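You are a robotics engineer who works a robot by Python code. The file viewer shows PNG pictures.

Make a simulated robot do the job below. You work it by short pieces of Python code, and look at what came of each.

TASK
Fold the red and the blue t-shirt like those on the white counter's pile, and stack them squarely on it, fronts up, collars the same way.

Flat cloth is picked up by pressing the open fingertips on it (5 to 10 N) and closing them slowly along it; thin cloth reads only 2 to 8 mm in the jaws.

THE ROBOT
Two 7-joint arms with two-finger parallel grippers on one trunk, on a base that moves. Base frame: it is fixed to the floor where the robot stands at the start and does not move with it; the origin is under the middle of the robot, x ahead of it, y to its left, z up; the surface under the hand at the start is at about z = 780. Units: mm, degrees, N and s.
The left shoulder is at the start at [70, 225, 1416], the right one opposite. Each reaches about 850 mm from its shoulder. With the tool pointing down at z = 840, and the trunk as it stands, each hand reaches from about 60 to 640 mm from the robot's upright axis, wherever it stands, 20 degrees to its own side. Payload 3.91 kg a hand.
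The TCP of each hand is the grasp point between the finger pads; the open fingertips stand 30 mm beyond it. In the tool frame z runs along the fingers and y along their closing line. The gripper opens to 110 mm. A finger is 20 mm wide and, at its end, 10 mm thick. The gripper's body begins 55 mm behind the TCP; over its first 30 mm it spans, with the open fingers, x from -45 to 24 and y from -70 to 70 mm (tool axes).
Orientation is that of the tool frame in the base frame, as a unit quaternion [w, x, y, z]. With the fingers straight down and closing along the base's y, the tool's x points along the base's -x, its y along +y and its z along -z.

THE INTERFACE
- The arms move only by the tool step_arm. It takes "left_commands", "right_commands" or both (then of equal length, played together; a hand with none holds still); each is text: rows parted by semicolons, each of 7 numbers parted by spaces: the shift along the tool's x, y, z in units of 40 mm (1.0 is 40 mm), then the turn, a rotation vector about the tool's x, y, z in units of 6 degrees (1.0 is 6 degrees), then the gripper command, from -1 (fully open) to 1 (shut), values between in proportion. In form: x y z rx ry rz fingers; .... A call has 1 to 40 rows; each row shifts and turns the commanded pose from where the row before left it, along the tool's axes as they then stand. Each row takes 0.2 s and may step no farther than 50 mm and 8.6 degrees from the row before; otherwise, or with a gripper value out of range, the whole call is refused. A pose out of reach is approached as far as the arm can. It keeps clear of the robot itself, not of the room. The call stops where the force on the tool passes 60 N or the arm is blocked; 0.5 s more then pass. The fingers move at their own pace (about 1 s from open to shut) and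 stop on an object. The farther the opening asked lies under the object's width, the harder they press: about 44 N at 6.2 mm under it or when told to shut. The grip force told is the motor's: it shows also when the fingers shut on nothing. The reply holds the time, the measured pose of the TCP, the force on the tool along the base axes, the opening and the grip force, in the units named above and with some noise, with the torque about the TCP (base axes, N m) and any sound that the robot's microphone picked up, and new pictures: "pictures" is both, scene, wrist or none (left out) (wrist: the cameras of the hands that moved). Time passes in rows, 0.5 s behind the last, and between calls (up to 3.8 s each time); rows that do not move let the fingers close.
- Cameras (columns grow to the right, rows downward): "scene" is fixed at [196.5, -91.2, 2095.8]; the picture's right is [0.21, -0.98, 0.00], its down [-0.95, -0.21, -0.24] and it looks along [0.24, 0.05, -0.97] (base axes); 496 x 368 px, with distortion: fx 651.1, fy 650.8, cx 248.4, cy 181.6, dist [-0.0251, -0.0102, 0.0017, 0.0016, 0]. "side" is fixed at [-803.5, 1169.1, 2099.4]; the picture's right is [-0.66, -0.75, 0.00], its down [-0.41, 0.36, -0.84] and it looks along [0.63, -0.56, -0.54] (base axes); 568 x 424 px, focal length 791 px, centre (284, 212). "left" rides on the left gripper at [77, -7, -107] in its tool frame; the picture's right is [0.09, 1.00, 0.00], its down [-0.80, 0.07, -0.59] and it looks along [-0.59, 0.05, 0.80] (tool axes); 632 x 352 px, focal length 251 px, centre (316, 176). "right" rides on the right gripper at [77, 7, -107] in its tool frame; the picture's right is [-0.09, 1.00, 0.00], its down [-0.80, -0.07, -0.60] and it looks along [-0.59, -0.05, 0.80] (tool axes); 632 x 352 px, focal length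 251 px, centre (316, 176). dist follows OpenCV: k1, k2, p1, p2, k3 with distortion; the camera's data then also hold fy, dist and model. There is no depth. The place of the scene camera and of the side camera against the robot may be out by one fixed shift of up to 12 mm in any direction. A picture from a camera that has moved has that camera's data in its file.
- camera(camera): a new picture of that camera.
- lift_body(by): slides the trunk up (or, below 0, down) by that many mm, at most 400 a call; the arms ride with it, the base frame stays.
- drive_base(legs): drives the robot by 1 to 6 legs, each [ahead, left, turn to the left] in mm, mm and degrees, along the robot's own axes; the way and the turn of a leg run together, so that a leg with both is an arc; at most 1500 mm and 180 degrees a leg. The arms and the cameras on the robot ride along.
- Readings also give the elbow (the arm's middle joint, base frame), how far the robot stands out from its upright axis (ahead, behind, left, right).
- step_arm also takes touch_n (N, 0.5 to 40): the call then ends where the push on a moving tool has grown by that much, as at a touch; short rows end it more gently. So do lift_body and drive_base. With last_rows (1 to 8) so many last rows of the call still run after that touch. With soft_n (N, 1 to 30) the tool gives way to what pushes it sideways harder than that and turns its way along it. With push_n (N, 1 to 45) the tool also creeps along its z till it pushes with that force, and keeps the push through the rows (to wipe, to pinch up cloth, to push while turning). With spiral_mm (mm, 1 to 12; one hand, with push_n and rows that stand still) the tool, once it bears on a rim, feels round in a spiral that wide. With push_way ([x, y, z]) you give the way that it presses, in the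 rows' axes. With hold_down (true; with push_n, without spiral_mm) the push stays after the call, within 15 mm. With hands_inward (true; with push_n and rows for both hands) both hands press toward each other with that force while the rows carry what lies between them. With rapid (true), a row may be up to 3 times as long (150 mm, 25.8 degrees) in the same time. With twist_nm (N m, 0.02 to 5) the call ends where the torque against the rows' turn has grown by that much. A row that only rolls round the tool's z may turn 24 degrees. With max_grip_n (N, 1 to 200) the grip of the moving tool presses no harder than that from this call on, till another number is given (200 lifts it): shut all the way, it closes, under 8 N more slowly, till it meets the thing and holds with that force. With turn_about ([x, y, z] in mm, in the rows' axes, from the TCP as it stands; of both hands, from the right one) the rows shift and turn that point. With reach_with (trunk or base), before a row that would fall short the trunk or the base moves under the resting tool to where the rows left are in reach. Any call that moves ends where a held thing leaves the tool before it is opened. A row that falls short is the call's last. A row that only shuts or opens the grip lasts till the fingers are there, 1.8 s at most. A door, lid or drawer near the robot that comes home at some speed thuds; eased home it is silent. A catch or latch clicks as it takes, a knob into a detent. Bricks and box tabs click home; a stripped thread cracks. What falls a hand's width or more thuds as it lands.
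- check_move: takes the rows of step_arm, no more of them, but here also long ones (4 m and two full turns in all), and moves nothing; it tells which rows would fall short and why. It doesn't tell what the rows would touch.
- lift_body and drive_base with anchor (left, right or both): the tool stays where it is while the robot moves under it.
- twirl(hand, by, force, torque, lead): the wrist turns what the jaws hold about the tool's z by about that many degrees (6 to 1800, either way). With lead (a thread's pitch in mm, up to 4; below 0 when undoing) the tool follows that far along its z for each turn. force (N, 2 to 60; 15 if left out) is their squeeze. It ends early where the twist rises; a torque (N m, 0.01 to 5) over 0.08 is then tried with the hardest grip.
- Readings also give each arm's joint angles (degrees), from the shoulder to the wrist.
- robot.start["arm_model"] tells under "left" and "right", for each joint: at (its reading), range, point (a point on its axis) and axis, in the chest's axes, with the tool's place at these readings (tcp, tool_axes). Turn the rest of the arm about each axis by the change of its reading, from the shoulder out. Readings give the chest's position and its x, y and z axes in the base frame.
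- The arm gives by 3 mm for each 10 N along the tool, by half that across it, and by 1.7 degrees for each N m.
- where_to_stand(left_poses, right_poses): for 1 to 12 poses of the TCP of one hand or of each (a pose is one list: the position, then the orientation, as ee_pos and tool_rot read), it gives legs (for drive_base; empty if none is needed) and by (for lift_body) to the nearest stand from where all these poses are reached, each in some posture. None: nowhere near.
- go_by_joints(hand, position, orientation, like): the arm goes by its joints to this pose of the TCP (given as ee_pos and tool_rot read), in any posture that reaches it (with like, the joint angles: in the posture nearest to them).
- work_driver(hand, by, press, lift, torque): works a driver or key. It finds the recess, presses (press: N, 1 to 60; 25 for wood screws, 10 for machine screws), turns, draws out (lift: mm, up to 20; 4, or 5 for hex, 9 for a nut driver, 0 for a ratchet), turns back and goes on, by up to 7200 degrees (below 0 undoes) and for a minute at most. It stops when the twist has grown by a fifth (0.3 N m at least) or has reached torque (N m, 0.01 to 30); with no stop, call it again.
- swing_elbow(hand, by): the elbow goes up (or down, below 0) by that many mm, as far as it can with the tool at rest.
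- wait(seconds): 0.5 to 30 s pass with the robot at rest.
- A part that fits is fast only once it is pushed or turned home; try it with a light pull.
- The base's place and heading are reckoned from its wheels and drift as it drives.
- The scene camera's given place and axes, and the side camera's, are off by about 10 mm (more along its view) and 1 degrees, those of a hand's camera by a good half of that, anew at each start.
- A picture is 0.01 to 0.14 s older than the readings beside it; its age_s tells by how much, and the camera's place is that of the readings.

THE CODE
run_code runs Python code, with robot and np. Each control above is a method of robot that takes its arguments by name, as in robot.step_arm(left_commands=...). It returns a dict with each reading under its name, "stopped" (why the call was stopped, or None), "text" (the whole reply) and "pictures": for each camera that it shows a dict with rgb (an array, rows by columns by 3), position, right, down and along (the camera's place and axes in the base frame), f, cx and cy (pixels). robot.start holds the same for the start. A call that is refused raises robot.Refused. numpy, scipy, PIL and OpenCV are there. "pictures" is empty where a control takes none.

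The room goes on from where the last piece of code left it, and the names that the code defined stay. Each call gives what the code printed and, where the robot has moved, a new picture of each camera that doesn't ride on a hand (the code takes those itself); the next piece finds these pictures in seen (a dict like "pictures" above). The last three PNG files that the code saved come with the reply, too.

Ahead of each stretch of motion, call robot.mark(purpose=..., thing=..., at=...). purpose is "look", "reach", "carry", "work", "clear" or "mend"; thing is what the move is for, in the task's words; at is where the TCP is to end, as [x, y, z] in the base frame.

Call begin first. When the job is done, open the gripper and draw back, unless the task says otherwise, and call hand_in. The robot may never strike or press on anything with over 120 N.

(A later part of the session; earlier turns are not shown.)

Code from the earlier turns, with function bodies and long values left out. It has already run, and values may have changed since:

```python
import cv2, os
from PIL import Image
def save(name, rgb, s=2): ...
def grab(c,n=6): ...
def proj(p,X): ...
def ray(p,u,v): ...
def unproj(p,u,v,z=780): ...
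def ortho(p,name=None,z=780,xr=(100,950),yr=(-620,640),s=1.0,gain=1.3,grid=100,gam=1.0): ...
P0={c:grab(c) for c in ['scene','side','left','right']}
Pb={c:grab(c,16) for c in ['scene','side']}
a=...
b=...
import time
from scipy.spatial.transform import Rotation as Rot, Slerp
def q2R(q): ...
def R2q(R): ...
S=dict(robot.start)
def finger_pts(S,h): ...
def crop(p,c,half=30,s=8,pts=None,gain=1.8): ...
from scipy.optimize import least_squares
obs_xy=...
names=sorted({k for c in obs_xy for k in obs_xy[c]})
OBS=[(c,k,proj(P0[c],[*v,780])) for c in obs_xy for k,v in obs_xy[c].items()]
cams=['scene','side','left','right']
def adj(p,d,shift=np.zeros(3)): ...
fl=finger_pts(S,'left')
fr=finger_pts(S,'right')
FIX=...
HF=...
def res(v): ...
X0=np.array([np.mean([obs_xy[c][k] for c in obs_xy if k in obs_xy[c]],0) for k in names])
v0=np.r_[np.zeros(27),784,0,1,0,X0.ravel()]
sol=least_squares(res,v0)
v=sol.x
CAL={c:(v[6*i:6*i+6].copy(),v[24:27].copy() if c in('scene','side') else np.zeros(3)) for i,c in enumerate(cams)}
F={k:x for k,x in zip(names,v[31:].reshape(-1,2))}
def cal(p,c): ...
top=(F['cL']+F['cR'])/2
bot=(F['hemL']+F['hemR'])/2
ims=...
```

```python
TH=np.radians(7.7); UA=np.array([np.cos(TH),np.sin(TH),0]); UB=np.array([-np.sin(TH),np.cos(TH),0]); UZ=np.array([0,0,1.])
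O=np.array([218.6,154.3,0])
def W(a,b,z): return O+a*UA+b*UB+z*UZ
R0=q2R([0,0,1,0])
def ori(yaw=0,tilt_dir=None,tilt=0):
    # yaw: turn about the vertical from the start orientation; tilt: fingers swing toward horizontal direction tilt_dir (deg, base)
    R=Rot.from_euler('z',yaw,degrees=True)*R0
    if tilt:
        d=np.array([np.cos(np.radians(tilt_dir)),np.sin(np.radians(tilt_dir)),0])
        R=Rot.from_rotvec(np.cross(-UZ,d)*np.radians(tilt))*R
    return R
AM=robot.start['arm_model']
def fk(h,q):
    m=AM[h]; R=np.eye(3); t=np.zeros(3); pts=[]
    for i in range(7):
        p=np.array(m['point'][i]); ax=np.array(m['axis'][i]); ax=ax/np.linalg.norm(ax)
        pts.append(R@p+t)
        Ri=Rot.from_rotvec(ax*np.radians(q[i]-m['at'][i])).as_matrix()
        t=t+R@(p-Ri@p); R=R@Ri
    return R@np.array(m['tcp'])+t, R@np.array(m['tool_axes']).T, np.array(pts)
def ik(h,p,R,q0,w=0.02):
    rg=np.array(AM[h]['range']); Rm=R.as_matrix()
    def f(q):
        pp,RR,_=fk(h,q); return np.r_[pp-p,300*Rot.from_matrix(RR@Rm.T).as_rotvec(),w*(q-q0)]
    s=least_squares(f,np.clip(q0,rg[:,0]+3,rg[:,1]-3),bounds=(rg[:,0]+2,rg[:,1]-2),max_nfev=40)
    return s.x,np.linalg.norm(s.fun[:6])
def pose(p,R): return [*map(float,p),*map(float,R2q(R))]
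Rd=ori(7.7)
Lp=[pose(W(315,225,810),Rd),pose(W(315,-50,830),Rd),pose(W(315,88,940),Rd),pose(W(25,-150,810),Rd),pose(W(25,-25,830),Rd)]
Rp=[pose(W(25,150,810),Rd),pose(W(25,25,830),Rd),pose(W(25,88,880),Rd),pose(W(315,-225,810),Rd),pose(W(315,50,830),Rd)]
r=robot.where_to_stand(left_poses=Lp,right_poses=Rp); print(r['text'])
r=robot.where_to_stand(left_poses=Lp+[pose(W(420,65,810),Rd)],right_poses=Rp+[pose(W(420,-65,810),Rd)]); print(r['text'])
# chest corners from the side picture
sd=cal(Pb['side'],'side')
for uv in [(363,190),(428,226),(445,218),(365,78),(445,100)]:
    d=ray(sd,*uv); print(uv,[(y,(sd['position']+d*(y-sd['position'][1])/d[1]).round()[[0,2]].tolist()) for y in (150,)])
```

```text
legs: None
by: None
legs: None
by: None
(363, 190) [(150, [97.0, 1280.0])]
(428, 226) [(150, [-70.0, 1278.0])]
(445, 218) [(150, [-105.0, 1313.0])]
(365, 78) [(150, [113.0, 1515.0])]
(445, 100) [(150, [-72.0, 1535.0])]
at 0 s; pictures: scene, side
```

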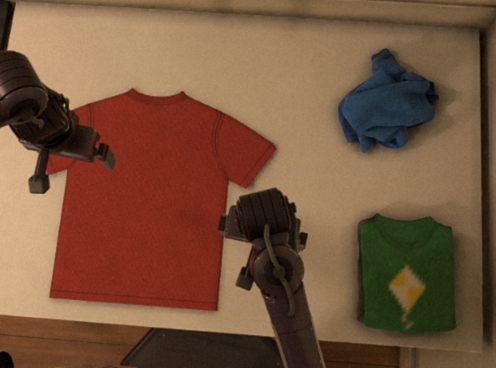

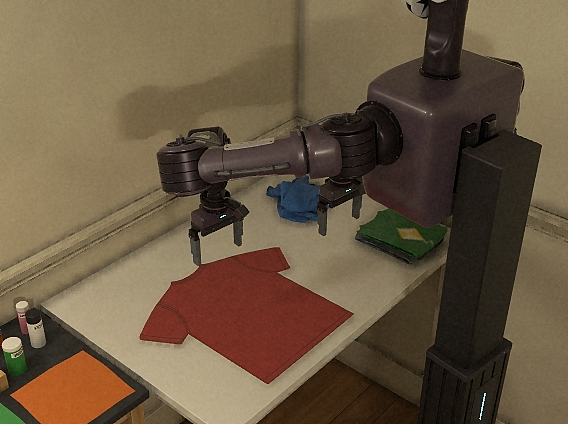

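```python
rng=np.random.default_rng(0)
def to_chest(p,R,base,zc):
    x,y,hd=base; Rz=Rot.from_euler('z',hd,degrees=True)
    return Rz.inv().apply(np.array(p)-[x,y,0])-[6.5,2.5,zc], Rz.inv()*R
QN={'left':np.array([30,40,-40,95,-20,-60,40.]),'right':np.array([30,40,-40,95,-20,-60,40.])}
def best_ik(h,p,R,n=5):
    rg=np.array(AM[h]['range']); best=None
    for i in range(n):
        q0=np.array(AM[h]['at']) if i==0 else rng.uniform(rg[:,0]*0.7+rg[:,1]*0.3,rg[:,0]*0.3+rg[:,1]*0.7)
        q,e=ik(h,p,R,q0,w=0.005)
        if best is None or e<best[1]: best=(q,e)
        if e<1: break
    return best
t0=time.time()
for da in (-230,-300,-360):
  for zc in (1416,1316,1216):
    b=W(da,0,0); out=[]
    for h,PP in (('left',Lp+[pose(W(420,65,810),Rd)]),):
        for ps in PP:
            p,R=to_chest(ps[:3],q2R(ps[3:]),(b[0],b[1],7.7),zc); q,e=best_ik(h,p,R); out.append(round(e))
    print(da,zc,out)
print(time.time()-t0)
for L,Rr in ((Lp[:3],Rp[:3]),(Lp[3:],Rp[3:]),(Lp[:1],None),(None,Rp[:1]),(Lp[3:4],None)):
    kw={}
    if L: kw['left_poses']=L
    if Rr: kw['right_poses']=Rr
    print(robot.where_to_stand(**kw)['text'].replace('\n',' '))
```

```text
-230 1416 [0, 14, 0, 0, 0, 62]
-230 1316 [0, 0, 0, 0, 0, 15]
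-230 1216 [0, 0, 0, 0, 0, 0]
-300 1416 [21, 58, 0, 0, 0, 112]
-300 1316 [0, 15, 0, 0, 0, 68]
-300 1216 [0, 0, 0, 0, 0, 35]
-360 1416 [64, 99, 18, 1, 0, 157]
-360 1316 [17, 57, 0, 0, 0, 114]
-360 1216 [0, 27, 0, 0, 0, 83]
12.300488948822021
legs: [[75.0, 150.0, 0.0]] by: -100.0
legs: [[150.0, 75.0, 0.0], [0.0, 0.0, 30.0]] by: -100.0
legs: [] by: -200.0
legs: [[0.0, 150.0, 0.0]] by: -100.0
legs: [] by: 0.0
at 0 s; pictures: scene, side
```

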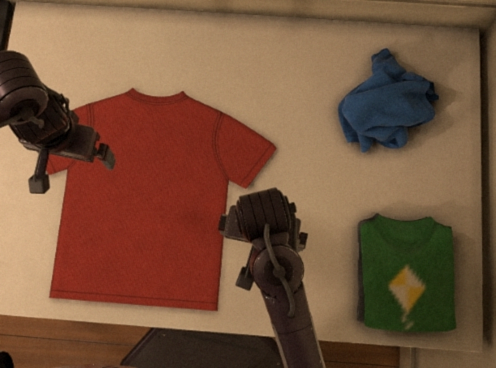

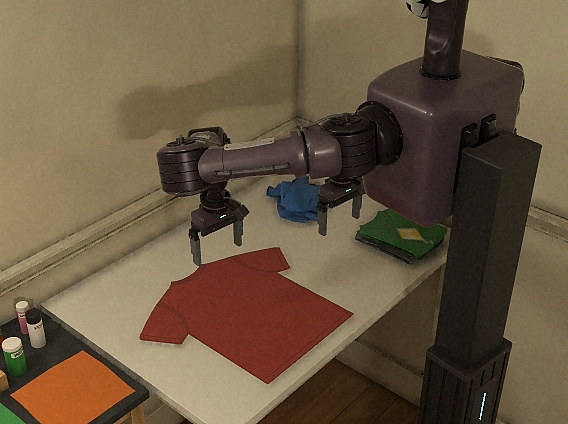

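```python
def upd(r):
    for k,v_ in r.items():
        if k not in('pictures','text'): S[k]=v_
    return r
def cur(h): return np.array(S[h+'_ee_pos'],float),q2R(S[h+'_tool_rot'])
GR={'left':110.,'right':110.}
def gcmd(w): return float(np.clip(1-2*w/110,-1,1))
def rows_from(p0,R0_,seq):
    out=[]; p,R=p0,R0_
    for (pn,Rn,w) in seq:
        d=R.inv().apply(np.array(pn)-p)/40; rv=np.degrees((R.inv()*Rn).as_rotvec())/6
        out.append(' '.join('%.4f'%x for x in [*d,*rv,gcmd(w)])); p,R=np.array(pn,float),Rn
    return '; '.join(out)
def interp(a,b,n):
    sl=Slerp([0,1],Rot.concatenate([a[1],b[1]]))
    return [(np.array(a[0])+(np.array(b[0])-np.array(a[0]))*t,sl(t),a[2]+(b[2]-a[2])*t) for t in np.arange(1,n+1)/n]
def nrows(a,b,step=40,rot=8):
    return max(1,int(np.ceil(np.linalg.norm(np.array(b[0])-np.array(a[0]))/step)),int(np.ceil(np.degrees((a[1].inv()*b[1]).magnitude())/rot)))
def build(way,step=40,rot=8,start=None):
    hs=list(way); last={h:(start[h] if start else (*cur(h),GR[h])) for h in hs}; seq={h:[] for h in hs}
    for i in range(len(way[hs[0]])):
        n=max(nrows(last[h],way[h][i],step,rot) for h in hs)
        for h in hs: seq[h]+=interp(last[h],way[h][i],n); last[h]=way[h][i]
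    return seq
def brief(r,hs=('left','right')):
    print('t',r.get('t'),'stopped:',r['stopped'],'chest',r.get('chest position'),'base',r.get('robot x, y, heading'))
    for h in hs: print(' ',h,r[h+'_ee_pos'],'F',r[h+'_force'],'w',r[h+'_width'],'g',r[h+'_grip_force'],'q',np.round(r[h+'_joint angles']).astype(int).tolist(),'elb',r[h+'_elbow'])
    ex=[l for l in r['text'].split('\n') if not l.startswith(('left_','right_','t:','trunk travel','robot x','stands out','chest'))]
    if ex: print('  ',ex)
def play(seq,quiet=False,**kw):
    n=len(next(iter(seq.values()))); r=None
    k=int(np.ceil(n/40)); m=int(np.ceil(n/k))
    for i in range(0,n,m):
        cmds={h+'_commands':rows_from(*cur(h),seq[h][i:i+m]) for h in seq}
        r=upd(robot.step_arm(**cmds,**kw))
        for h in seq: GR[h]=seq[h][i:i+m][-1][2]
        if not quiet: brief(r,list(seq))
        if r['stopped']: break
    return r
def go(way,step=40,rot=8,**kw): return play(build(way,step,rot),**kw)
def check(way,base=None,zc=None):
    bx,by,bh=S['robot x, y, heading']; z0=S['chest position'][2]
    def m(w):
        if base is None and zc is None: return w
        b=base if base is not None else (bx,by,bh)
        Rz=Rot.from_euler('z',bh-b[2],degrees=True)
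        return (Rz.apply(np.array(w[0])-[b[0],b[1],0])+[bx,by,0 if zc is None else z0-zc],Rz*w[1],w[2])
    r=robot.check_move(**{h+'_commands':rows_from(*cur(h),[m(w) for w in way[h]]) for h in way})
    print(r['text']); return r
def tip(p,R,w=0): return (np.array(p)-R.apply([0,0,30]),R,w)
ZT=778
def side_fold(s,tilt=30):
    # s=+1: left side. far hand takes the sleeve, near hand the hem
    out={}
    for h,a,bm in ((('left' if s>0 else 'right'),315,195),(('right' if s>0 else 'left'),18,120)):
        r_=bm-90; w=[tip(W(a,s*(bm+20),ZT+50),Rd,40),tip(W(a,s*(bm+20),ZT),Rd,40),tip(W(a,s*bm,ZT),Rd,0)]
        for t in (0.25,0.5,0.75,1):
            ang=np.pi*t; R=ori(7.7,7.7+90*s,tilt*t)
            w.append(tip(W(a,s*(90+r_*np.cos(ang)),ZT+0.85*r_*np.sin(ang)+20*t),R,0))
        w.append((w[-1][0]-R.apply([0,0,60]),R,40))
        out[h]=w
    return out
B1=(-14.3,122.8,7.7)
f1=side_fold(1); f2=side_fold(-1)
r=check({h:f1[h]+f2[h] for h in f1},B1,1236)
```

```text
left hand would fall short: row 6, 7, 8, 9, 10, 11, 12, 13, 14, 15, 16 (row 6: the arm would meet the robot's body; short by 13.0 mm and 1.0 degrees; another posture of the arm reaches the last pose; with reach_with the robot looks for a place from which the rows are in reach)
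right hand would fall short: row 7, 8, 9, 10, 11, 12, 13, 14, 15, 16 (row 7: the arm would meet the robot's body; short by 13.0 mm and 5.0 degrees; no clear posture reaches the last pose from here; it does with the base 0.0 mm ahead and 100.0 to the left; it does with the tool turned by [11.0, -9.0, 5.0] degrees about the base axes; with reach_with the robot looks for a place from which the rows are in reach)
at 0 s; pictures: scene, side
```

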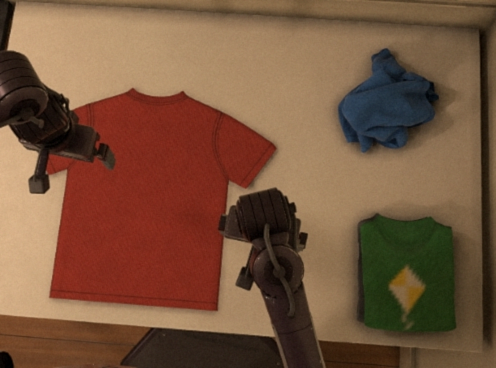

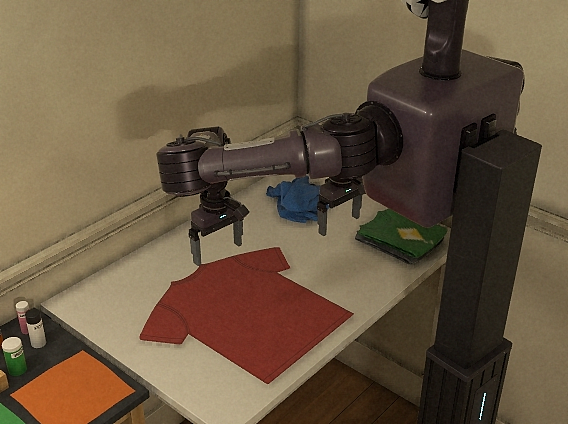

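```python
def chk(way,base=None,zc=None):
    import io,contextlib
    with contextlib.redirect_stdout(io.StringIO()): r=check(way,base,zc)
    import re
    return ' | '.join(re.sub(r'; (another|no clear|with reach|it does).*','',l)[:150] for l in r['text'].split('\n'))
t0=time.time()
for tilt in (30,0):
  f1=side_fold(1,tilt)
  for da,db,zc in ((-235,0,1236),(-235,0,1300),(-200,0,1300),(-235,60,1300),(-235,-60,1300)):
    b=W(da,db,0); print(tilt,da,db,zc,chk(f1,(b[0],b[1],7.7),zc))
print(time.time()-t0)
```

```text
30 -235 0 1236 left hand would fall short: row 6, 7, 8 (row 6: the arm would meet the robot's body; short by 13.0 mm and 1.0 degrees | right hand would fall short: row 7, 8 (row 7: the arm would meet the robot's body; short by 13.0 mm and 5.0 degrees
30 -235 0 1300 left hand would fall short: row 7, 8 (row 7: the arm would meet the robot's body; short by 60.0 mm and 7.0 degrees
30 -200 0 1300 left hand would fall short: row 6, 7, 8 (row 6: the arm would meet the robot's body; short by 4.0 mm and 0.0 degrees
30 -235 60 1300 left hand would fall short: row 6, 7, 8 (row 6: the arm would meet the robot's body; short by 63.0 mm and 6.0 degrees
30 -235 -60 1300 left hand would fall short: row 7, 8 (row 7: the arm would meet the robot's body; short by 55.0 mm and 6.0 degrees; the last pose is in reach with the | right hand would fall short: row 1, 2, 3, 4, 7 (row 1: the arm would meet the robot's body; short by 57.0 mm and 0.0 degrees
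0 -235 0 1236 right hand would fall short: row 8 (row 8: joint 6 at its end (1 is at the shoulder); short by 7.0 mm and 0.0 degrees
0 -235 0 1300 every row is in reach
0 -200 0 1300 every row is in reach
0 -235 60 1300 left hand would fall short: row 7, 8 (row 7: the arm would meet the robot's body; short by 33.0 mm and 0.0 degrees
0 -235 -60 1300 right hand would fall short: row 1, 2, 3, 4, 5 (row 1: the arm would meet the robot's body; short by 57.0 mm and 0.0 degrees
2.9637067317962646
at 0 s; pictures: scene, side
```

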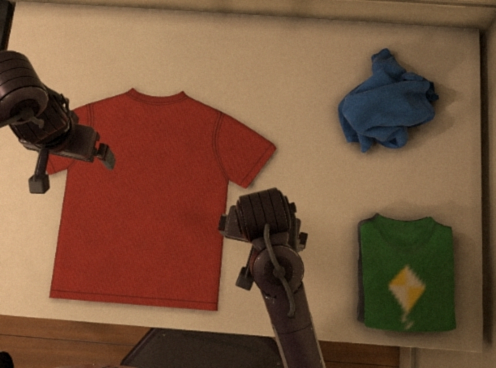

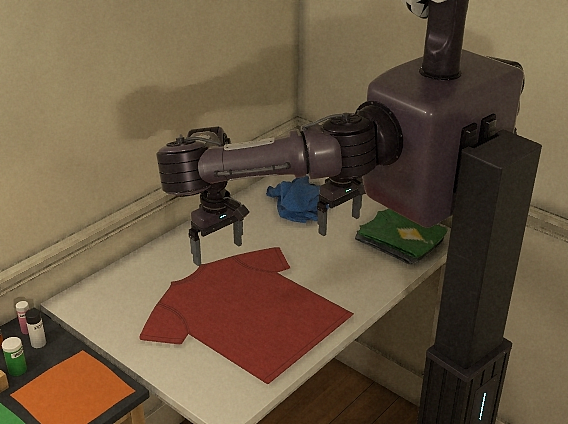

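```python
def side_fold(s,tf=12,tn=30):
    out={}
    for h,a,bm,tilt in ((('left' if s>0 else 'right'),315,195,tf),(('right' if s>0 else 'left'),18,120,tn)):
        r_=bm-90; w=[tip(W(a,s*(bm+20),ZT+50),Rd,40),tip(W(a,s*(bm+20),ZT),Rd,40),tip(W(a,s*bm,ZT),Rd,0)]
        for t in (0.25,0.5,0.75,1):
            ang=np.pi*t; R=ori(7.7,7.7+90*s,tilt*t)
            w.append(tip(W(a,s*(90+r_*np.cos(ang)),ZT+0.85*r_*np.sin(ang)+20*t),R,0))
        w.append((w[-1][0]-R.apply([0,0,50]),R,40))
        out[h]=w
    return out
mid={'left':[tip(W(170,90,ZT+90),Rd,40)],'right':[tip(W(170,-180,ZT+90),Rd,40)]}
for tf in (15,8):
  f1=side_fold(1,tf); f2=side_fold(-1,tf)
  for da,db,zc in ((-235,0,1300),(-215,0,1300),(-235,0,1275),(-215,0,1325),(-250,0,1275)):
    b=W(da,db,0); print(tf,da,db,zc,chk({h:f1[h]+mid[h]+f2[h] for h in f1},(b[0],b[1],7.7),zc))
```

```text
15 -235 0 1300 left hand would fall short: row 7, 8, 9, 10, 11, 12, 13, 14 (row 7: the arm would meet the robot's body; short by 7.0 mm and 0.0 degrees | right hand would fall short: row 14, 16, 17 (row 14: the arm would meet the other arm; short by 64.0 mm and 3.0 degrees
15 -215 0 1300 left hand would fall short: row 7, 8, 9, 10, 11, 12, 13, 14 (row 7: the arm would meet the robot's body; short by 25.0 mm and 1.0 degrees | right hand would fall short: row 14, 16, 17 (row 14: the arm would meet the other arm; short by 77.0 mm and 4.0 degrees; the last pose is in reach wit
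15 -235 0 1275 left hand would fall short: row 7, 8, 10, 11, 12, 13, 14 (row 7: the arm can't take that pose from this posture; short by 34.0 mm and 2.0 degrees | right hand would fall short: row 7, 16, 17 (row 7: the arm would meet the robot's body; short by 16.0 mm and 6.0 degrees
15 -215 0 1325 left hand would fall short: row 7, 8, 9, 10, 11, 12, 13, 14 (row 7: the arm would meet the robot's body; short by 8.0 mm and 0.0 degrees | right hand would fall short: row 14, 16, 17 (row 14: the arm would meet the other arm; short by 62.0 mm and 3.0 degrees; the last pose is in reach wit
15 -250 0 1275 left hand would fall short: row 7, 8, 10, 11, 12, 13 (row 7: the arm would meet the robot's body; short by 49.0 mm and 3.0 degrees | right hand would fall short: row 7, 8, 9, 10, 11, 12, 16, 17 (row 7: the arm would meet the robot's body; short by 19.0 mm and 8.0 degrees
8 -235 0 1300 left hand would fall short: row 7, 10, 11, 12 (row 7: the arm would meet the robot's body; short by 15.0 mm and 0.0 degrees | right hand would fall short: row 16 (row 16: the arm would meet the robot's body; short by 8.0 mm and 0.0 degrees
8 -215 0 1300 left hand would fall short: row 10, 11, 12, 13 (row 10: joint 5, 7 at its end (1 is at the shoulder); short by 205.0 mm and 0.0 degrees
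8 -235 0 1275 left hand would fall short: row 10, 11, 12, 13, 14 (row 10: joint 5, 7 at its end (1 is at the shoulder); short by 207.0 mm and 0.0 degrees | right hand would fall short: row 7 (row 7: the arm would meet the robot's body; short by 16.0 mm and 6.0 degrees
8 -215 0 1325 left hand would fall short: row 10 (row 10: joint 5, 7 at its end (1 is at the shoulder); short by 163.0 mm and 0.0 degrees
8 -250 0 1275 left hand would fall short: row 7, 8, 10, 11, 12, 13 (row 7: the arm would meet the robot's body; short by 18.0 mm and 1.0 degrees | right hand would fall short: row 7, 8, 9, 10, 11, 12 (row 7: the arm would meet the robot's body; short by 19.0 mm and 8.0 degrees
at 0 s; pictures: scene, side
```

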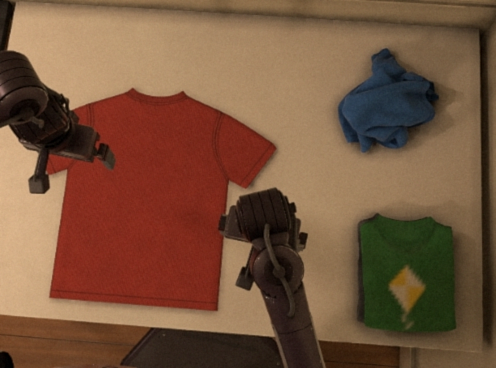

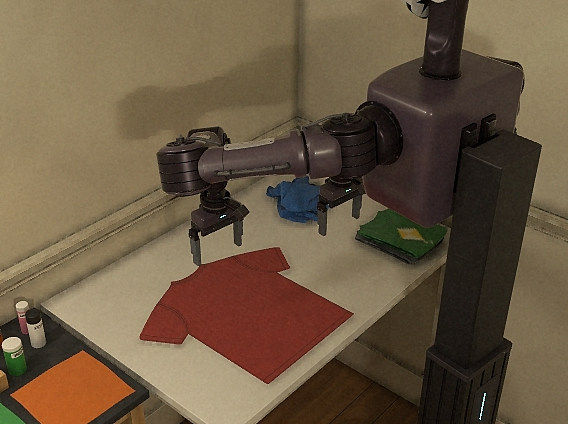

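```python
def side_fold(s,tf=8,tn=30,yaw={'left':0,'right':0},fwd=0):
    out={}
    for h,a,bm,tilt in ((('left' if s>0 else 'right'),315,195,tf),(('right' if s>0 else 'left'),18,120,tn)):
        R_=ori(7.7+yaw[h])
        r_=bm-90; w=[tip(W(a,s*(bm+20),ZT+50),R_,40),tip(W(a,s*(bm+20),ZT),R_,40),tip(W(a,s*bm,ZT),R_,0)]
        for t in (0.25,0.5,0.75,1):
            ang=np.pi*t; R=ori(7.7+yaw[h],7.7+90*s,tilt*t)
            if a>100: R=Rot.from_rotvec(-UB*np.radians(fwd*t))*R
            w.append(tip(W(a,s*(90+r_*np.cos(ang)),ZT+0.85*r_*np.sin(ang)+20*t),R,0))
        w.append((w[-1][0]-R.apply([0,0,50]),R,40))
        out[h]=w
    return out
for da,db,zc in ((-215,0,1300),(-225,0,1310),(-215,0,1325)):
    b=W(da,db,0); B=(b[0],b[1],7.7)
    f1=side_fold(1); f2=side_fold(-1)
    mid={'left':[tip(W(170,180,ZT+90),Rd,40)],'right':[tip(W(170,-90,ZT+90),Rd,40)]}
    print('R first',da,zc,chk({h:f2[h]+mid[h]+f1[h] for h in f1},B,zc))
    f2=side_fold(-1,yaw={'left':-179,'right':0})
    mid={'left':[tip(W(170,90,ZT+90),ori(-80),40)],'right':[tip(W(170,-180,ZT+90),Rd,40)]}
    print('L first, left turned',da,zc,chk({h:f1[h]+mid[h]+f2[h] for h in f1},B,zc))
    f2=side_fold(-1,yaw={'left':-25,'right':0})
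    mid={'left':[tip(W(170,90,ZT+90),ori(-10),40)],'right':[tip(W(170,-180,ZT+90),Rd,40)]}
    print('L first, left turned 25',da,zc,chk({h:f1[h]+mid[h]+f2[h] for h in f1},B,zc))
```

```text
R first -215 1300 left hand would fall short: row 1, 2, 3, 4 (row 1: joint 5, 7 at its end (1 is at the shoulder); short by 214.0 mm and 0.0 degrees | right hand would fall short: row 10, 11, 12, 13 (row 10: joint 5, 7 at its end (1 is at the shoulder); short by 199.0 mm and 1.0 degrees
L first, left turned -215 1300 every row is in reach
L first, left turned 25 -215 1300 left hand would fall short: row 10 (row 10: the arm would meet the other arm; short by 9.0 mm and 0.0 degrees
R first -225 1310 left hand would fall short: row 1, 2, 3, 16 (row 1: joint 5, 7 at its end (1 is at the shoulder); short by 195.0 mm and 0.0 degrees | right hand would fall short: row 10, 11 (row 10: joint 5, 7 at its end (1 is at the shoulder); short by 175.0 mm and 0.0 degrees
L first, left turned -225 1310 left hand would fall short: row 7, 10 (row 7: the arm would meet the robot's body; short by 8.0 mm and 0.0 degrees
L first, left turned 25 -225 1310 left hand would fall short: row 7, 10 (row 7: the arm would meet the robot's body; short by 8.0 mm and 0.0 degrees
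R first -215 1325 left hand would fall short: row 1 (row 1: joint 5, 7 at its end (1 is at the shoulder); short by 195.0 mm and 0.0 degrees | right hand would fall short: row 10 (row 10: joint 5, 7 at its end (1 is at the shoulder); short by 163.0 mm and 0.0 degrees
L first, left turned -215 1325 left hand would fall short: row 10 (row 10: the arm would meet the other arm; short by 5.0 mm and 2.0 degrees
L first, left turned 25 -215 1325 every row is in reach
at 0 s; pictures: scene, side
```

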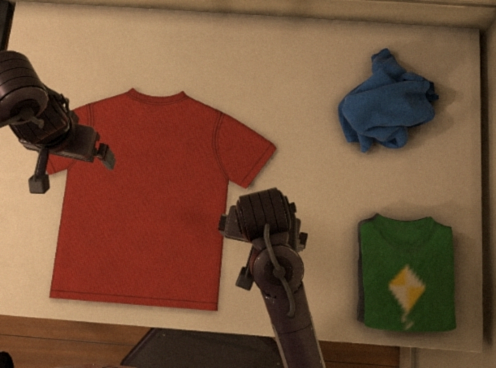

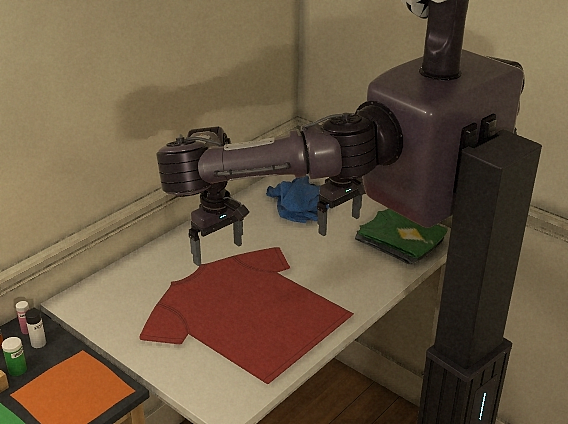

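```python
t0=time.time()
robot.mark(purpose='reach',thing='red t-shirt',at=W(315,215,ZT+30).tolist())
r=upd(robot.drive_base(legs=[[16.3,125.7,7.8]])); brief(r)
if not r['stopped']:
    r=upd(robot.lift_body(by=-110)); brief(r)
    f1=side_fold(1)
    print(chk(f1))
    r=go({'left':[tip(W(315,215,ZT+55),Rd,40)],'right':[tip(W(18,140,ZT+55),Rd,40)]},pictures='both')
    for h in('left','right'): save(h+'.png',np.clip(r['pictures'][h]['rgb']*1.3,0,255))
print(time.time()-t0)
```

```text
t 2.0 stopped: None chest [11.3, 130.6, 1415.6] base [7.9, 124.5, 7.9]
  left [402.5, 453.4, 1023.5] F [0.1, -0.2, 1.8] w 110.2 g 0.1 q [81, 56, -102, 103, -71, -9, 136] elb [190.0, 621.0, 1383.0]
  right [382.2, 106.3, 992.1] F [-1.0, 0.1, 0.0] w 110.2 g 0.2 q [-7, 4, -28, 112, 2, -104, 26] elb [91.0, -102.0, 1116.0]
t 3.9 stopped: None chest [11.0, 129.0, 1305.4] base [7.9, 124.4, 7.9]
  left [402.6, 452.1, 914.7] F [0.4, 1.8, 1.8] w 110.2 g 0.1 q [81, 56, -102, 103, -72, -9, 136] elb [190.0, 621.0, 1273.0]
  right [382.1, 105.1, 882.7] F [1.3, -0.5, 0.3] w 110.2 g 0.1 q [-7, 4, -28, 112, 2, -104, 26] elb [91.0, -101.0, 1006.0]
every row is in reach
t 6.3 stopped: None chest [11.4, 129.6, 1305.4] base [7.9, 124.4, 7.9]
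  left [500.9, 410.3, 862.7] F [0.7, 0.5, 1.7] w 40.0 g 0.0 q [76, 34, -102, 74, -68, -6, 130] elb [273.0, 544.0, 1239.0]
  right [217.4, 295.2, 862.9] F [0.8, 0.6, 1.4] w 39.6 g 0.2 q [3, -2, -69, 97, 8, -101, 61] elb [124.0, -52.0, 1007.0]
   ["left joints allow a turn about the tool's z of: [320.0, -50.0]", "right joints allow a turn about the tool's z of: [150.0, -50.0]"]
4.431556701660156
at 6 s; pictures: scene, side, left.png, right.png
```

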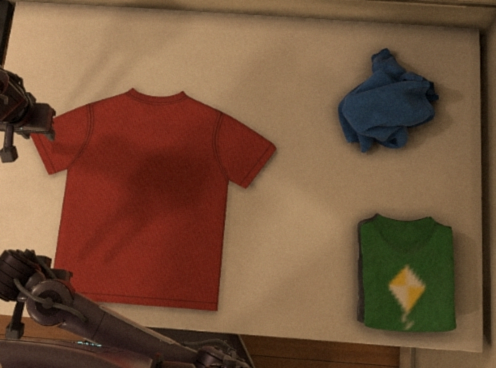

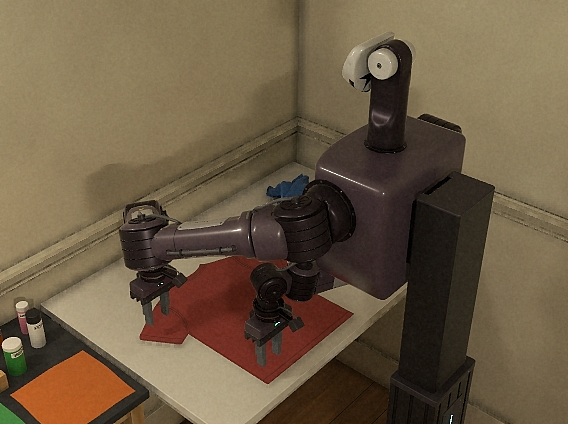

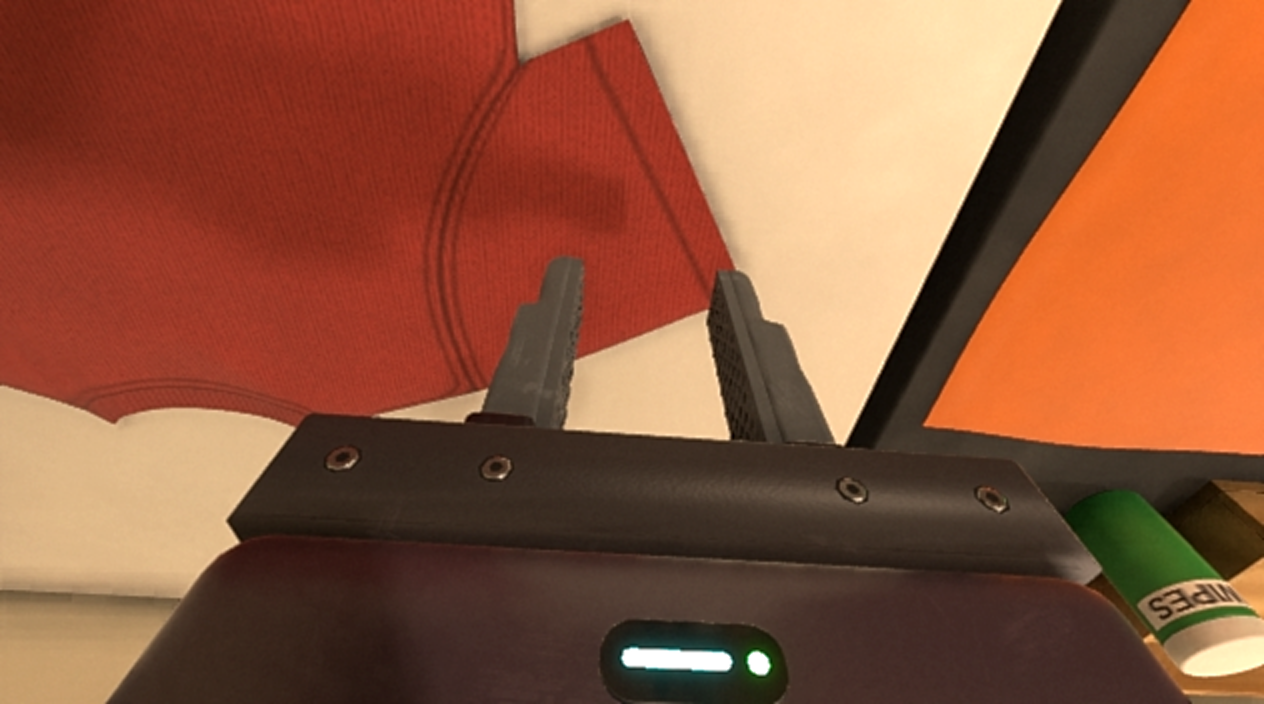

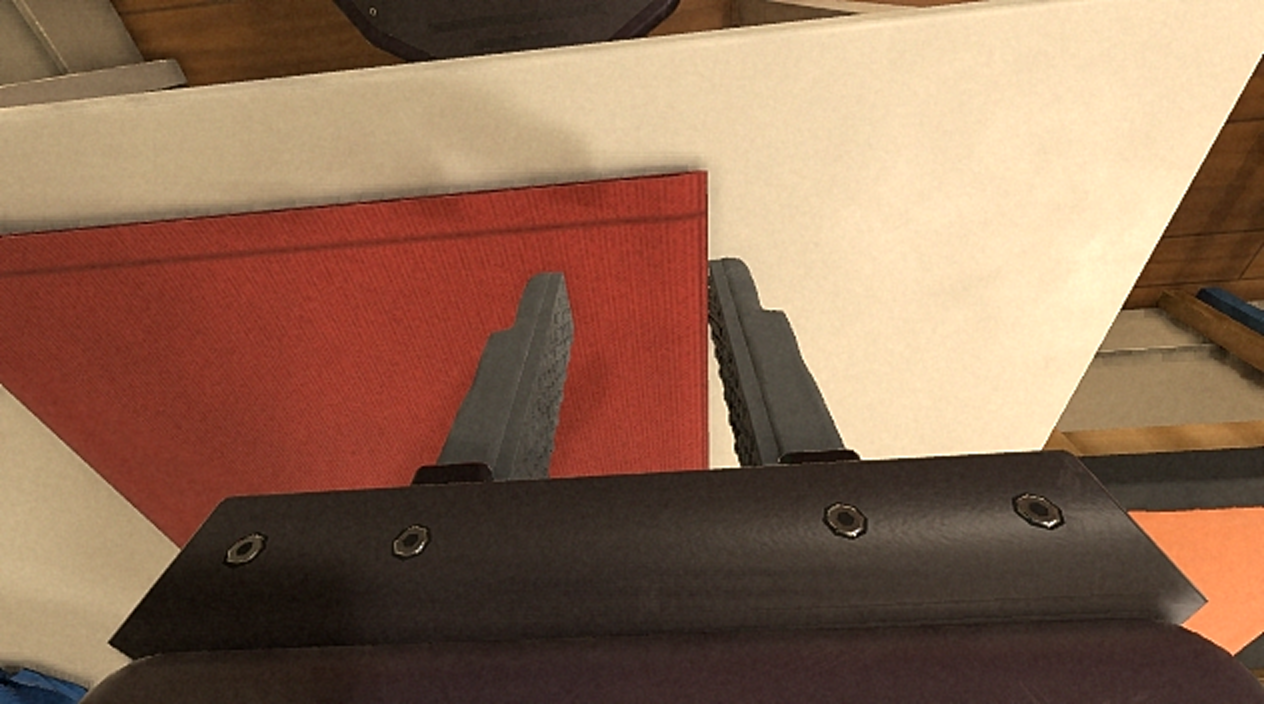

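```python
def omap(p,name=None,z=782,ar=(-80,520),br=(-330,330),s=1.5,gain=1.4,grid=50,gam=1.0,marks=()):
    As=np.arange(ar[1],ar[0],-1/s); Bs=np.arange(br[1],br[0],-1/s)
    Bm,Am=np.meshgrid(Bs,As); Wd=O+Am[...,None]*UA+Bm[...,None]*UB+z*UZ
    uv=proj(p,Wd).astype(np.float32)
    im=cv2.remap(np.asarray(p['rgb']).astype(np.float32),uv[...,0],uv[...,1],cv2.INTER_CUBIC)
    im[((Wd-p['position'])@p['along'])<=0]=0
    im=(np.clip(im*gain/255,0,1)**gam*255).astype(np.uint8).copy()
    if grid:
        ov=im.copy()
        for x in range(int(np.ceil(ar[0]/grid))*grid,int(ar[1]),grid):
            r_=int((ar[1]-x)*s); cv2.line(ov,(0,r_),(im.shape[1],r_),(255,255,255),1)
        for y in range(int(np.ceil(br[0]/grid))*grid,int(br[1]),grid):
            c=int((br[1]-y)*s); cv2.line(ov,(c,0),(c,im.shape[0]),(255,255,255),1)
        im=cv2.addWeighted(im,0.8,ov,0.2,0)
        for x in range(int(np.ceil(ar[0]/grid))*grid,int(ar[1]),grid): cv2.putText(im,str(x),(2,int((ar[1]-x)*s)-2),0,0.42,(0,255,255),1)
        for y in range(int(np.ceil(br[0]/grid))*grid,int(br[1]),grid): cv2.putText(im,str(y),(int((br[1]-y)*s)+2,12),0,0.42,(0,255,255),1)
    for m in marks: cv2.circle(im,(int((br[1]-m[1])*s),int((ar[1]-m[0])*s)),3,(0,255,0),-1)
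    if name: Image.fromarray(im).save(name)
    return im
def AB(p): d=np.asarray(p)-O; return np.array([d@UA,d@UB,p[2]])
def shot(c,n=4): return cal(grab(c,n),c)
def hs(ims,name):
    H=max(i.shape[0] for i in ims); Image.fromarray(np.hstack([np.pad(i,((0,H-i.shape[0]),(0,4),(0,0))) for i in ims])).save(name)
mk=[AB([*F[k],0]) for k in F]
hs([omap(shot('left'),ar=(200,480),br=(30,310),s=2.5,marks=mk),omap(shot('right'),ar=(-80,200),br=(-30,250),s=2.5,marks=mk)],'m.png')
```

```text
at 6 s; pictures: m.png
```

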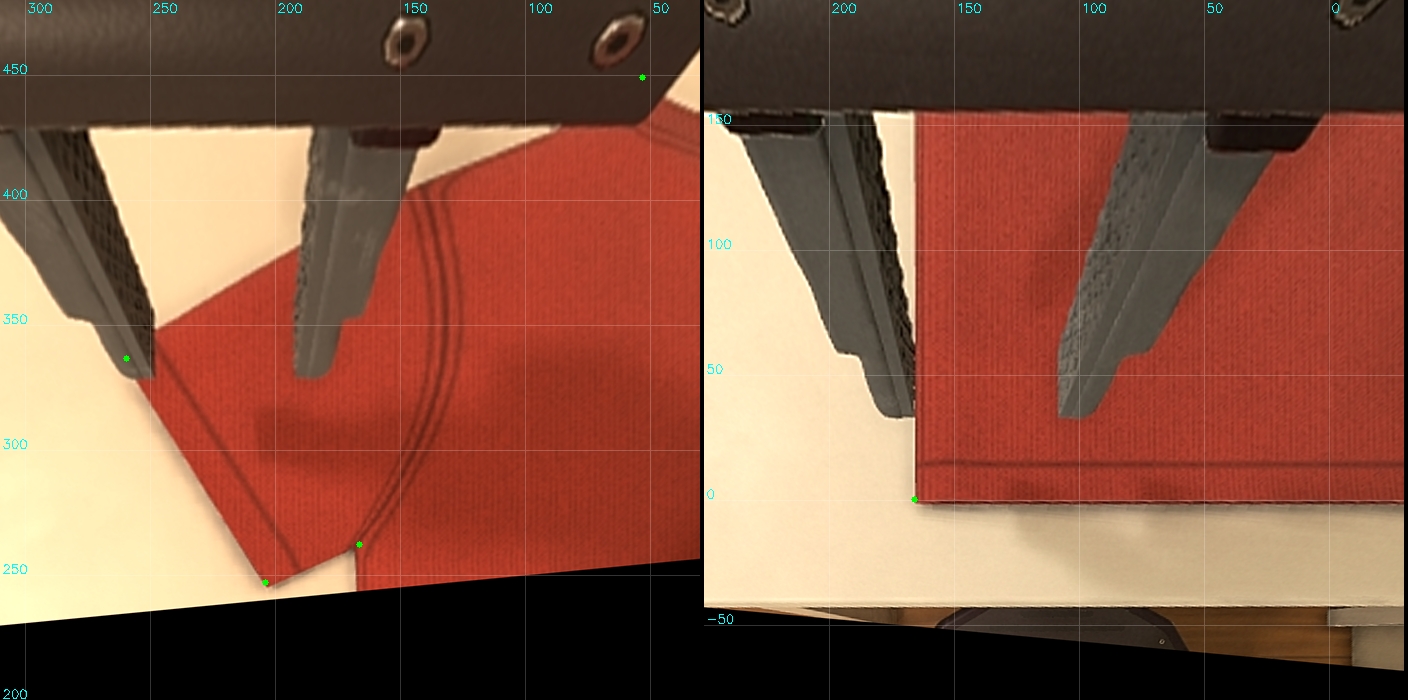

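```python
t0=time.time()
robot.mark(purpose='reach',thing='red t-shirt',at=W(315,215,ZT+30).tolist())
r=go({'left':[tip(W(315,215,790),Rd,40)],'right':[tip(W(18,138,790),Rd,40)]},step=25)
def still(h,n,w=None): return [(*cur(h),GR[h] if w is None else w)]*n
r=play({h:still(h,4) for h in('left','right')},push_n=7,pictures='wrist')
hs([r['pictures'][h]['rgb'] for h in('left','right')],'w.png')
print(time.time()-t0)
```

```text
t 8.0 stopped: None chest [11.4, 129.4, 1305.7] base [7.9, 124.4, 7.9]
  left [501.9, 408.8, 820.1] F [0.0, 1.2, 2.2] w 40.0 g 0.0 q [73, 31, -105, 68, -62, -5, 127] elb [277.0, 531.0, 1221.0]
  right [218.1, 293.1, 819.8] F [0.2, -1.0, 0.3] w 39.6 g 0.0 q [1, -2, -68, 92, 8, -94, 61] elb [119.0, -56.0, 1007.0]
   ["left joints allow a turn about the tool's z of: [320.0, -60.0]", "right joints allow a turn about the tool's z of: [110.0, -130.0]"]
t 9.2 stopped: None chest [11.3, 129.2, 1305.8] base [7.9, 124.4, 7.9]
  left [502.3, 407.9, 815.3] F [0.4, 0.9, 2.1] w 40.0 g 0.1 q [72, 30, -105, 67, -61, -5, 127] elb [278.0, 529.0, 1218.0]
  right [218.1, 293.3, 812.5] F [-1.5, -0.8, 5.4] w 39.6 g 0.1 q [1, -2, -68, 90, 8, -92, 61] elb [118.0, -55.0, 1007.0]
   ["left joints allow a turn about the tool's z of: [320.0, -60.0]", "right joints allow a turn about the tool's z of: [100.0, -130.0]"]
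9.733203411102295
at 9 s; pictures: scene, side, w.png
```

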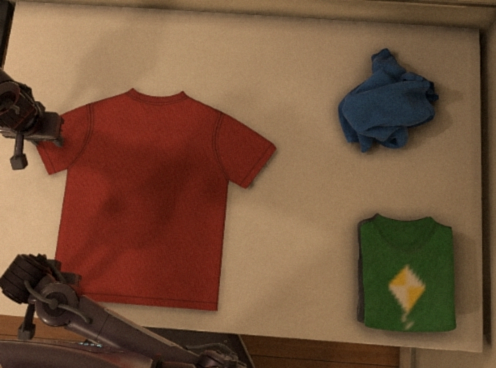

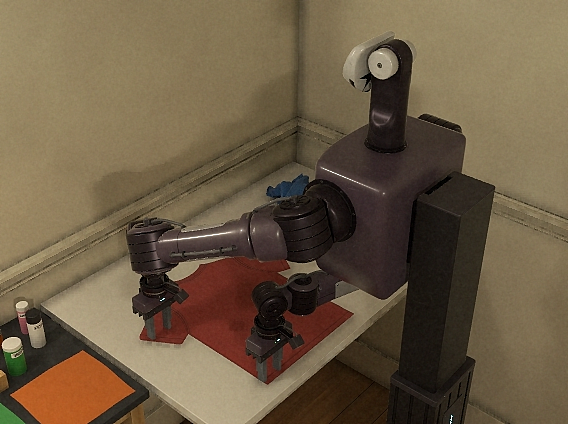

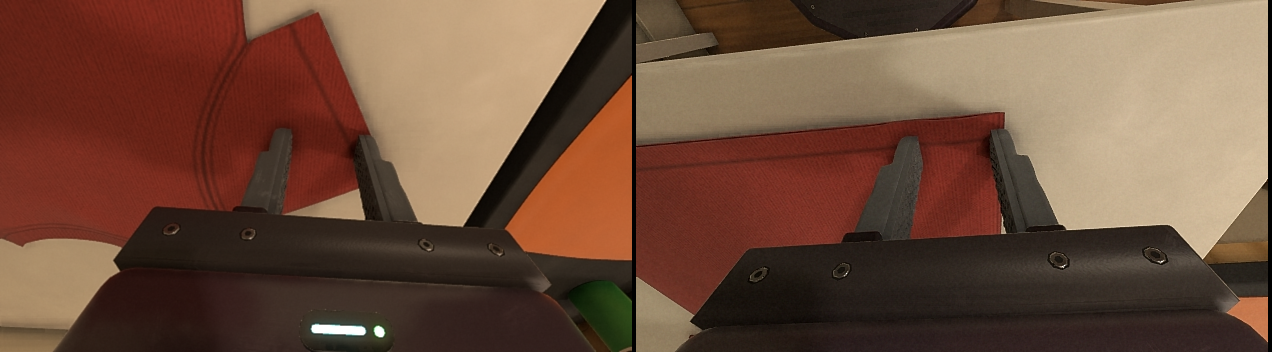

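```python
t0=time.time()
robot.mark(purpose='reach',thing='red t-shirt',at=W(315,198,812).tolist())
def pinch_seq(h,shift,n0=4,n=7,n1=3):
    p,R=cur(h); w0=GR[h]
    return [(p,R,w0)]*n0+[(p+np.array(shift)*k/n,R,w0*(1-k/n)) for k in range(1,n+1)]+[(p+np.array(shift),R,0)]*n1
r=play({h:pinch_seq(h,-16*UB,n0=5) for h in('left','right')},push_n=8,pictures='wrist')
hs([cv2.resize(np.clip(r['pictures'][h]['rgb'][0:260,150:480]*1.5,0,255).astype(np.uint8),None,fx=2,fy=2) for h in('left','right')],'w.png')
print(time.time()-t0)
```

```text
t 12.4 stopped: None chest [10.3, 129.1, 1305.8] base [7.9, 124.4, 7.8]
  left [504.5, 392.5, 812.0] F [-0.3, 3.8, 8.2] w 4.3 g 4.9 q [71, 28, -104, 66, -62, -6, 128] elb [283.0, 519.0, 1213.0]
  right [220.1, 279.0, 812.4] F [-0.2, 3.6, 7.9] w 4.7 g 5.4 q [0, 0, -67, 93, 8, -92, 60] elb [115.0, -69.0, 1006.0]
   ["left joints allow a turn about the tool's z of: [320.0, -60.0]", "right joints allow a turn about the tool's z of: [130.0, -160.0]"]
19.25554084777832
at 12 s; pictures: scene, side, w.png
```

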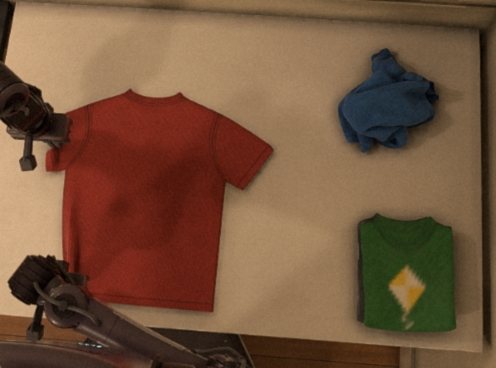

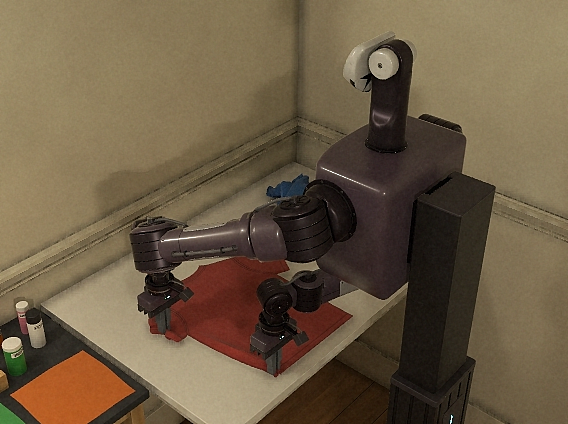

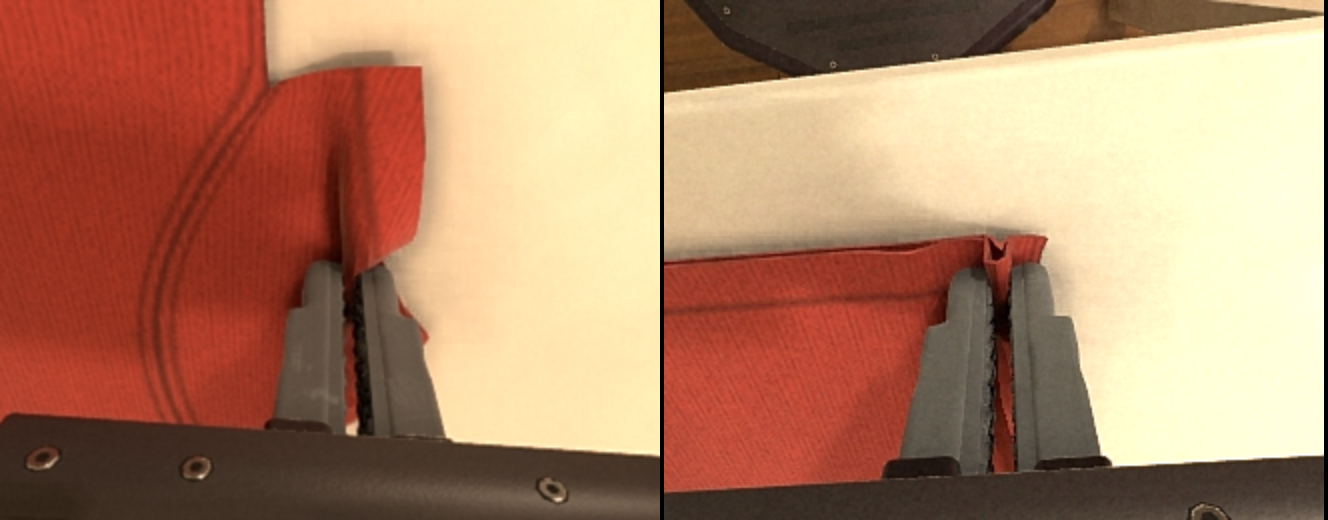

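```python
r=robot.camera(camera='right'); print(r['text'])
hs([omap(shot('scene'),ar=(-60,500),br=(-300,300),s=1.3,marks=mk),omap(shot('right'),ar=(-80,200),br=(-30,250),s=2.2,marks=mk)],'m.png')
print(AB(cur('left')[0]),AB(cur('right')[0]))
```

```text
taken
[315.23760617 197.74554776 812.        ] [ 18.19455212 123.37462573 812.4       ]
at 12 s; pictures: m.png
```

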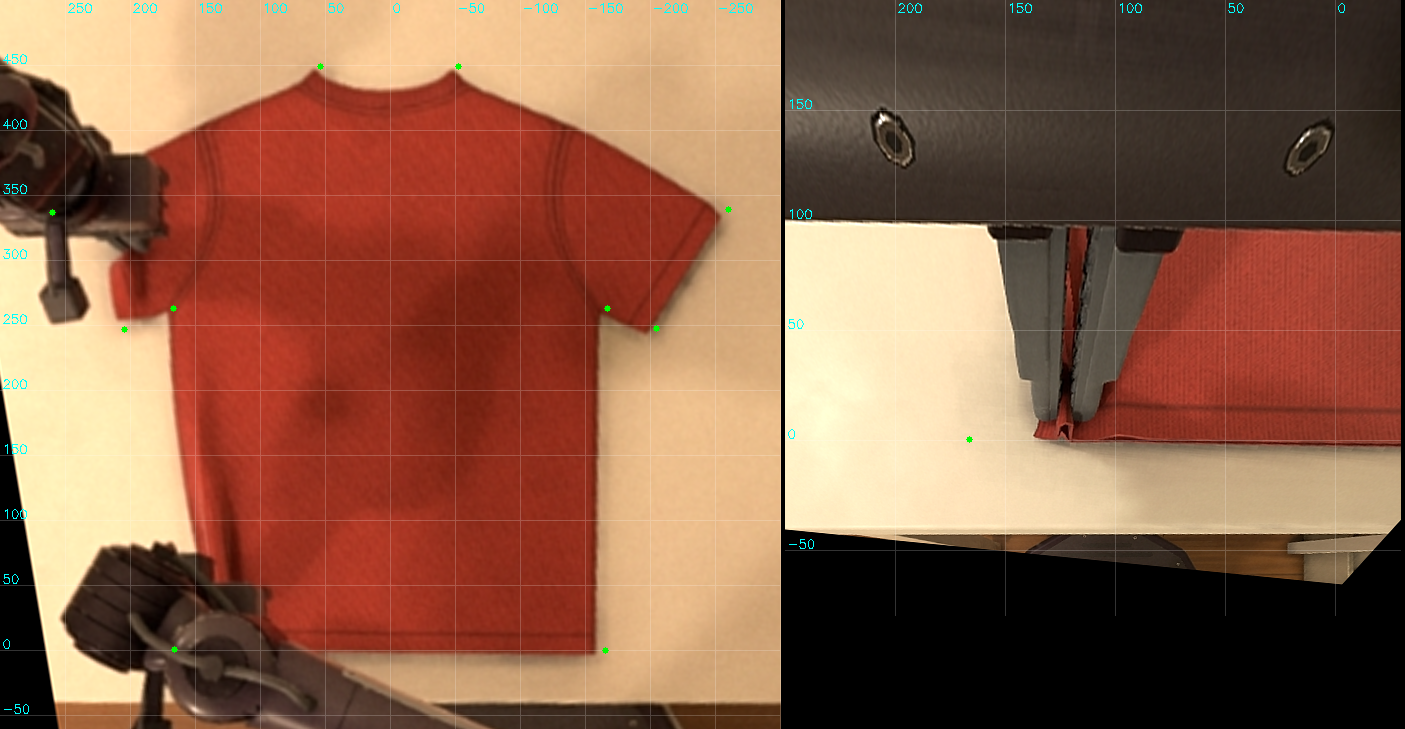

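```python
t0=time.time()
ZT=782
near=[(112,22,5),(92,42,20),(70,46,35),(62,34,42),(64,20,42)]
far=[(178,55,0),(130,92,2),(72,100,5),(20,70,8),(-7,18,8)]
way={'right':[tip(W(18,b,ZT+h_),ori(7.7,97.7,t),0) for b,h_,t in near],'left':[tip(W(315,b,ZT+h_),ori(7.7,97.7,t),0) for b,h_,t in far]}
c=chk(way); print(c)
if c.startswith('every'):
    robot.mark(purpose='work',thing='red t-shirt',at=way['left'][-1][0].tolist())
    r=go(way,step=22,rot=6,pictures='wrist')
    hs([np.clip(r['pictures'][h]['rgb']*1.5,0,255).astype(np.uint8) for h in('left','right')],'w.png')
    omap(shot('scene'),'m.png',ar=(-60,500),br=(-300,300),s=1.3)
print(time.time()-t0)
```

```text
every row is in reach
t 17.4 stopped: None chest [11.6, 126.4, 1306.5] base [7.9, 124.4, 7.9]
  right [230.5, 198.5, 821.3] F [0.5, 1.0, 0.5] w 3.2 g 43.9 q [-26, 9, -20, 108, -59, -45, 78] elb [3.0, -142.0, 1030.0]
  left [532.7, 183.4, 826.8] F [-0.9, 1.3, 1.6] w 2.9 g 43.9 q [71, -15, -111, 30, -72, -2, 139] elb [323.0, 302.0, 1206.0]
   ["left joints allow a turn about the tool's z of: [340.0, -120.0]", "right joints allow a turn about the tool's z of: [60.0, -320.0]"]
33.65922474861145
at 17 s; pictures: scene, side, w.png, m.png
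```

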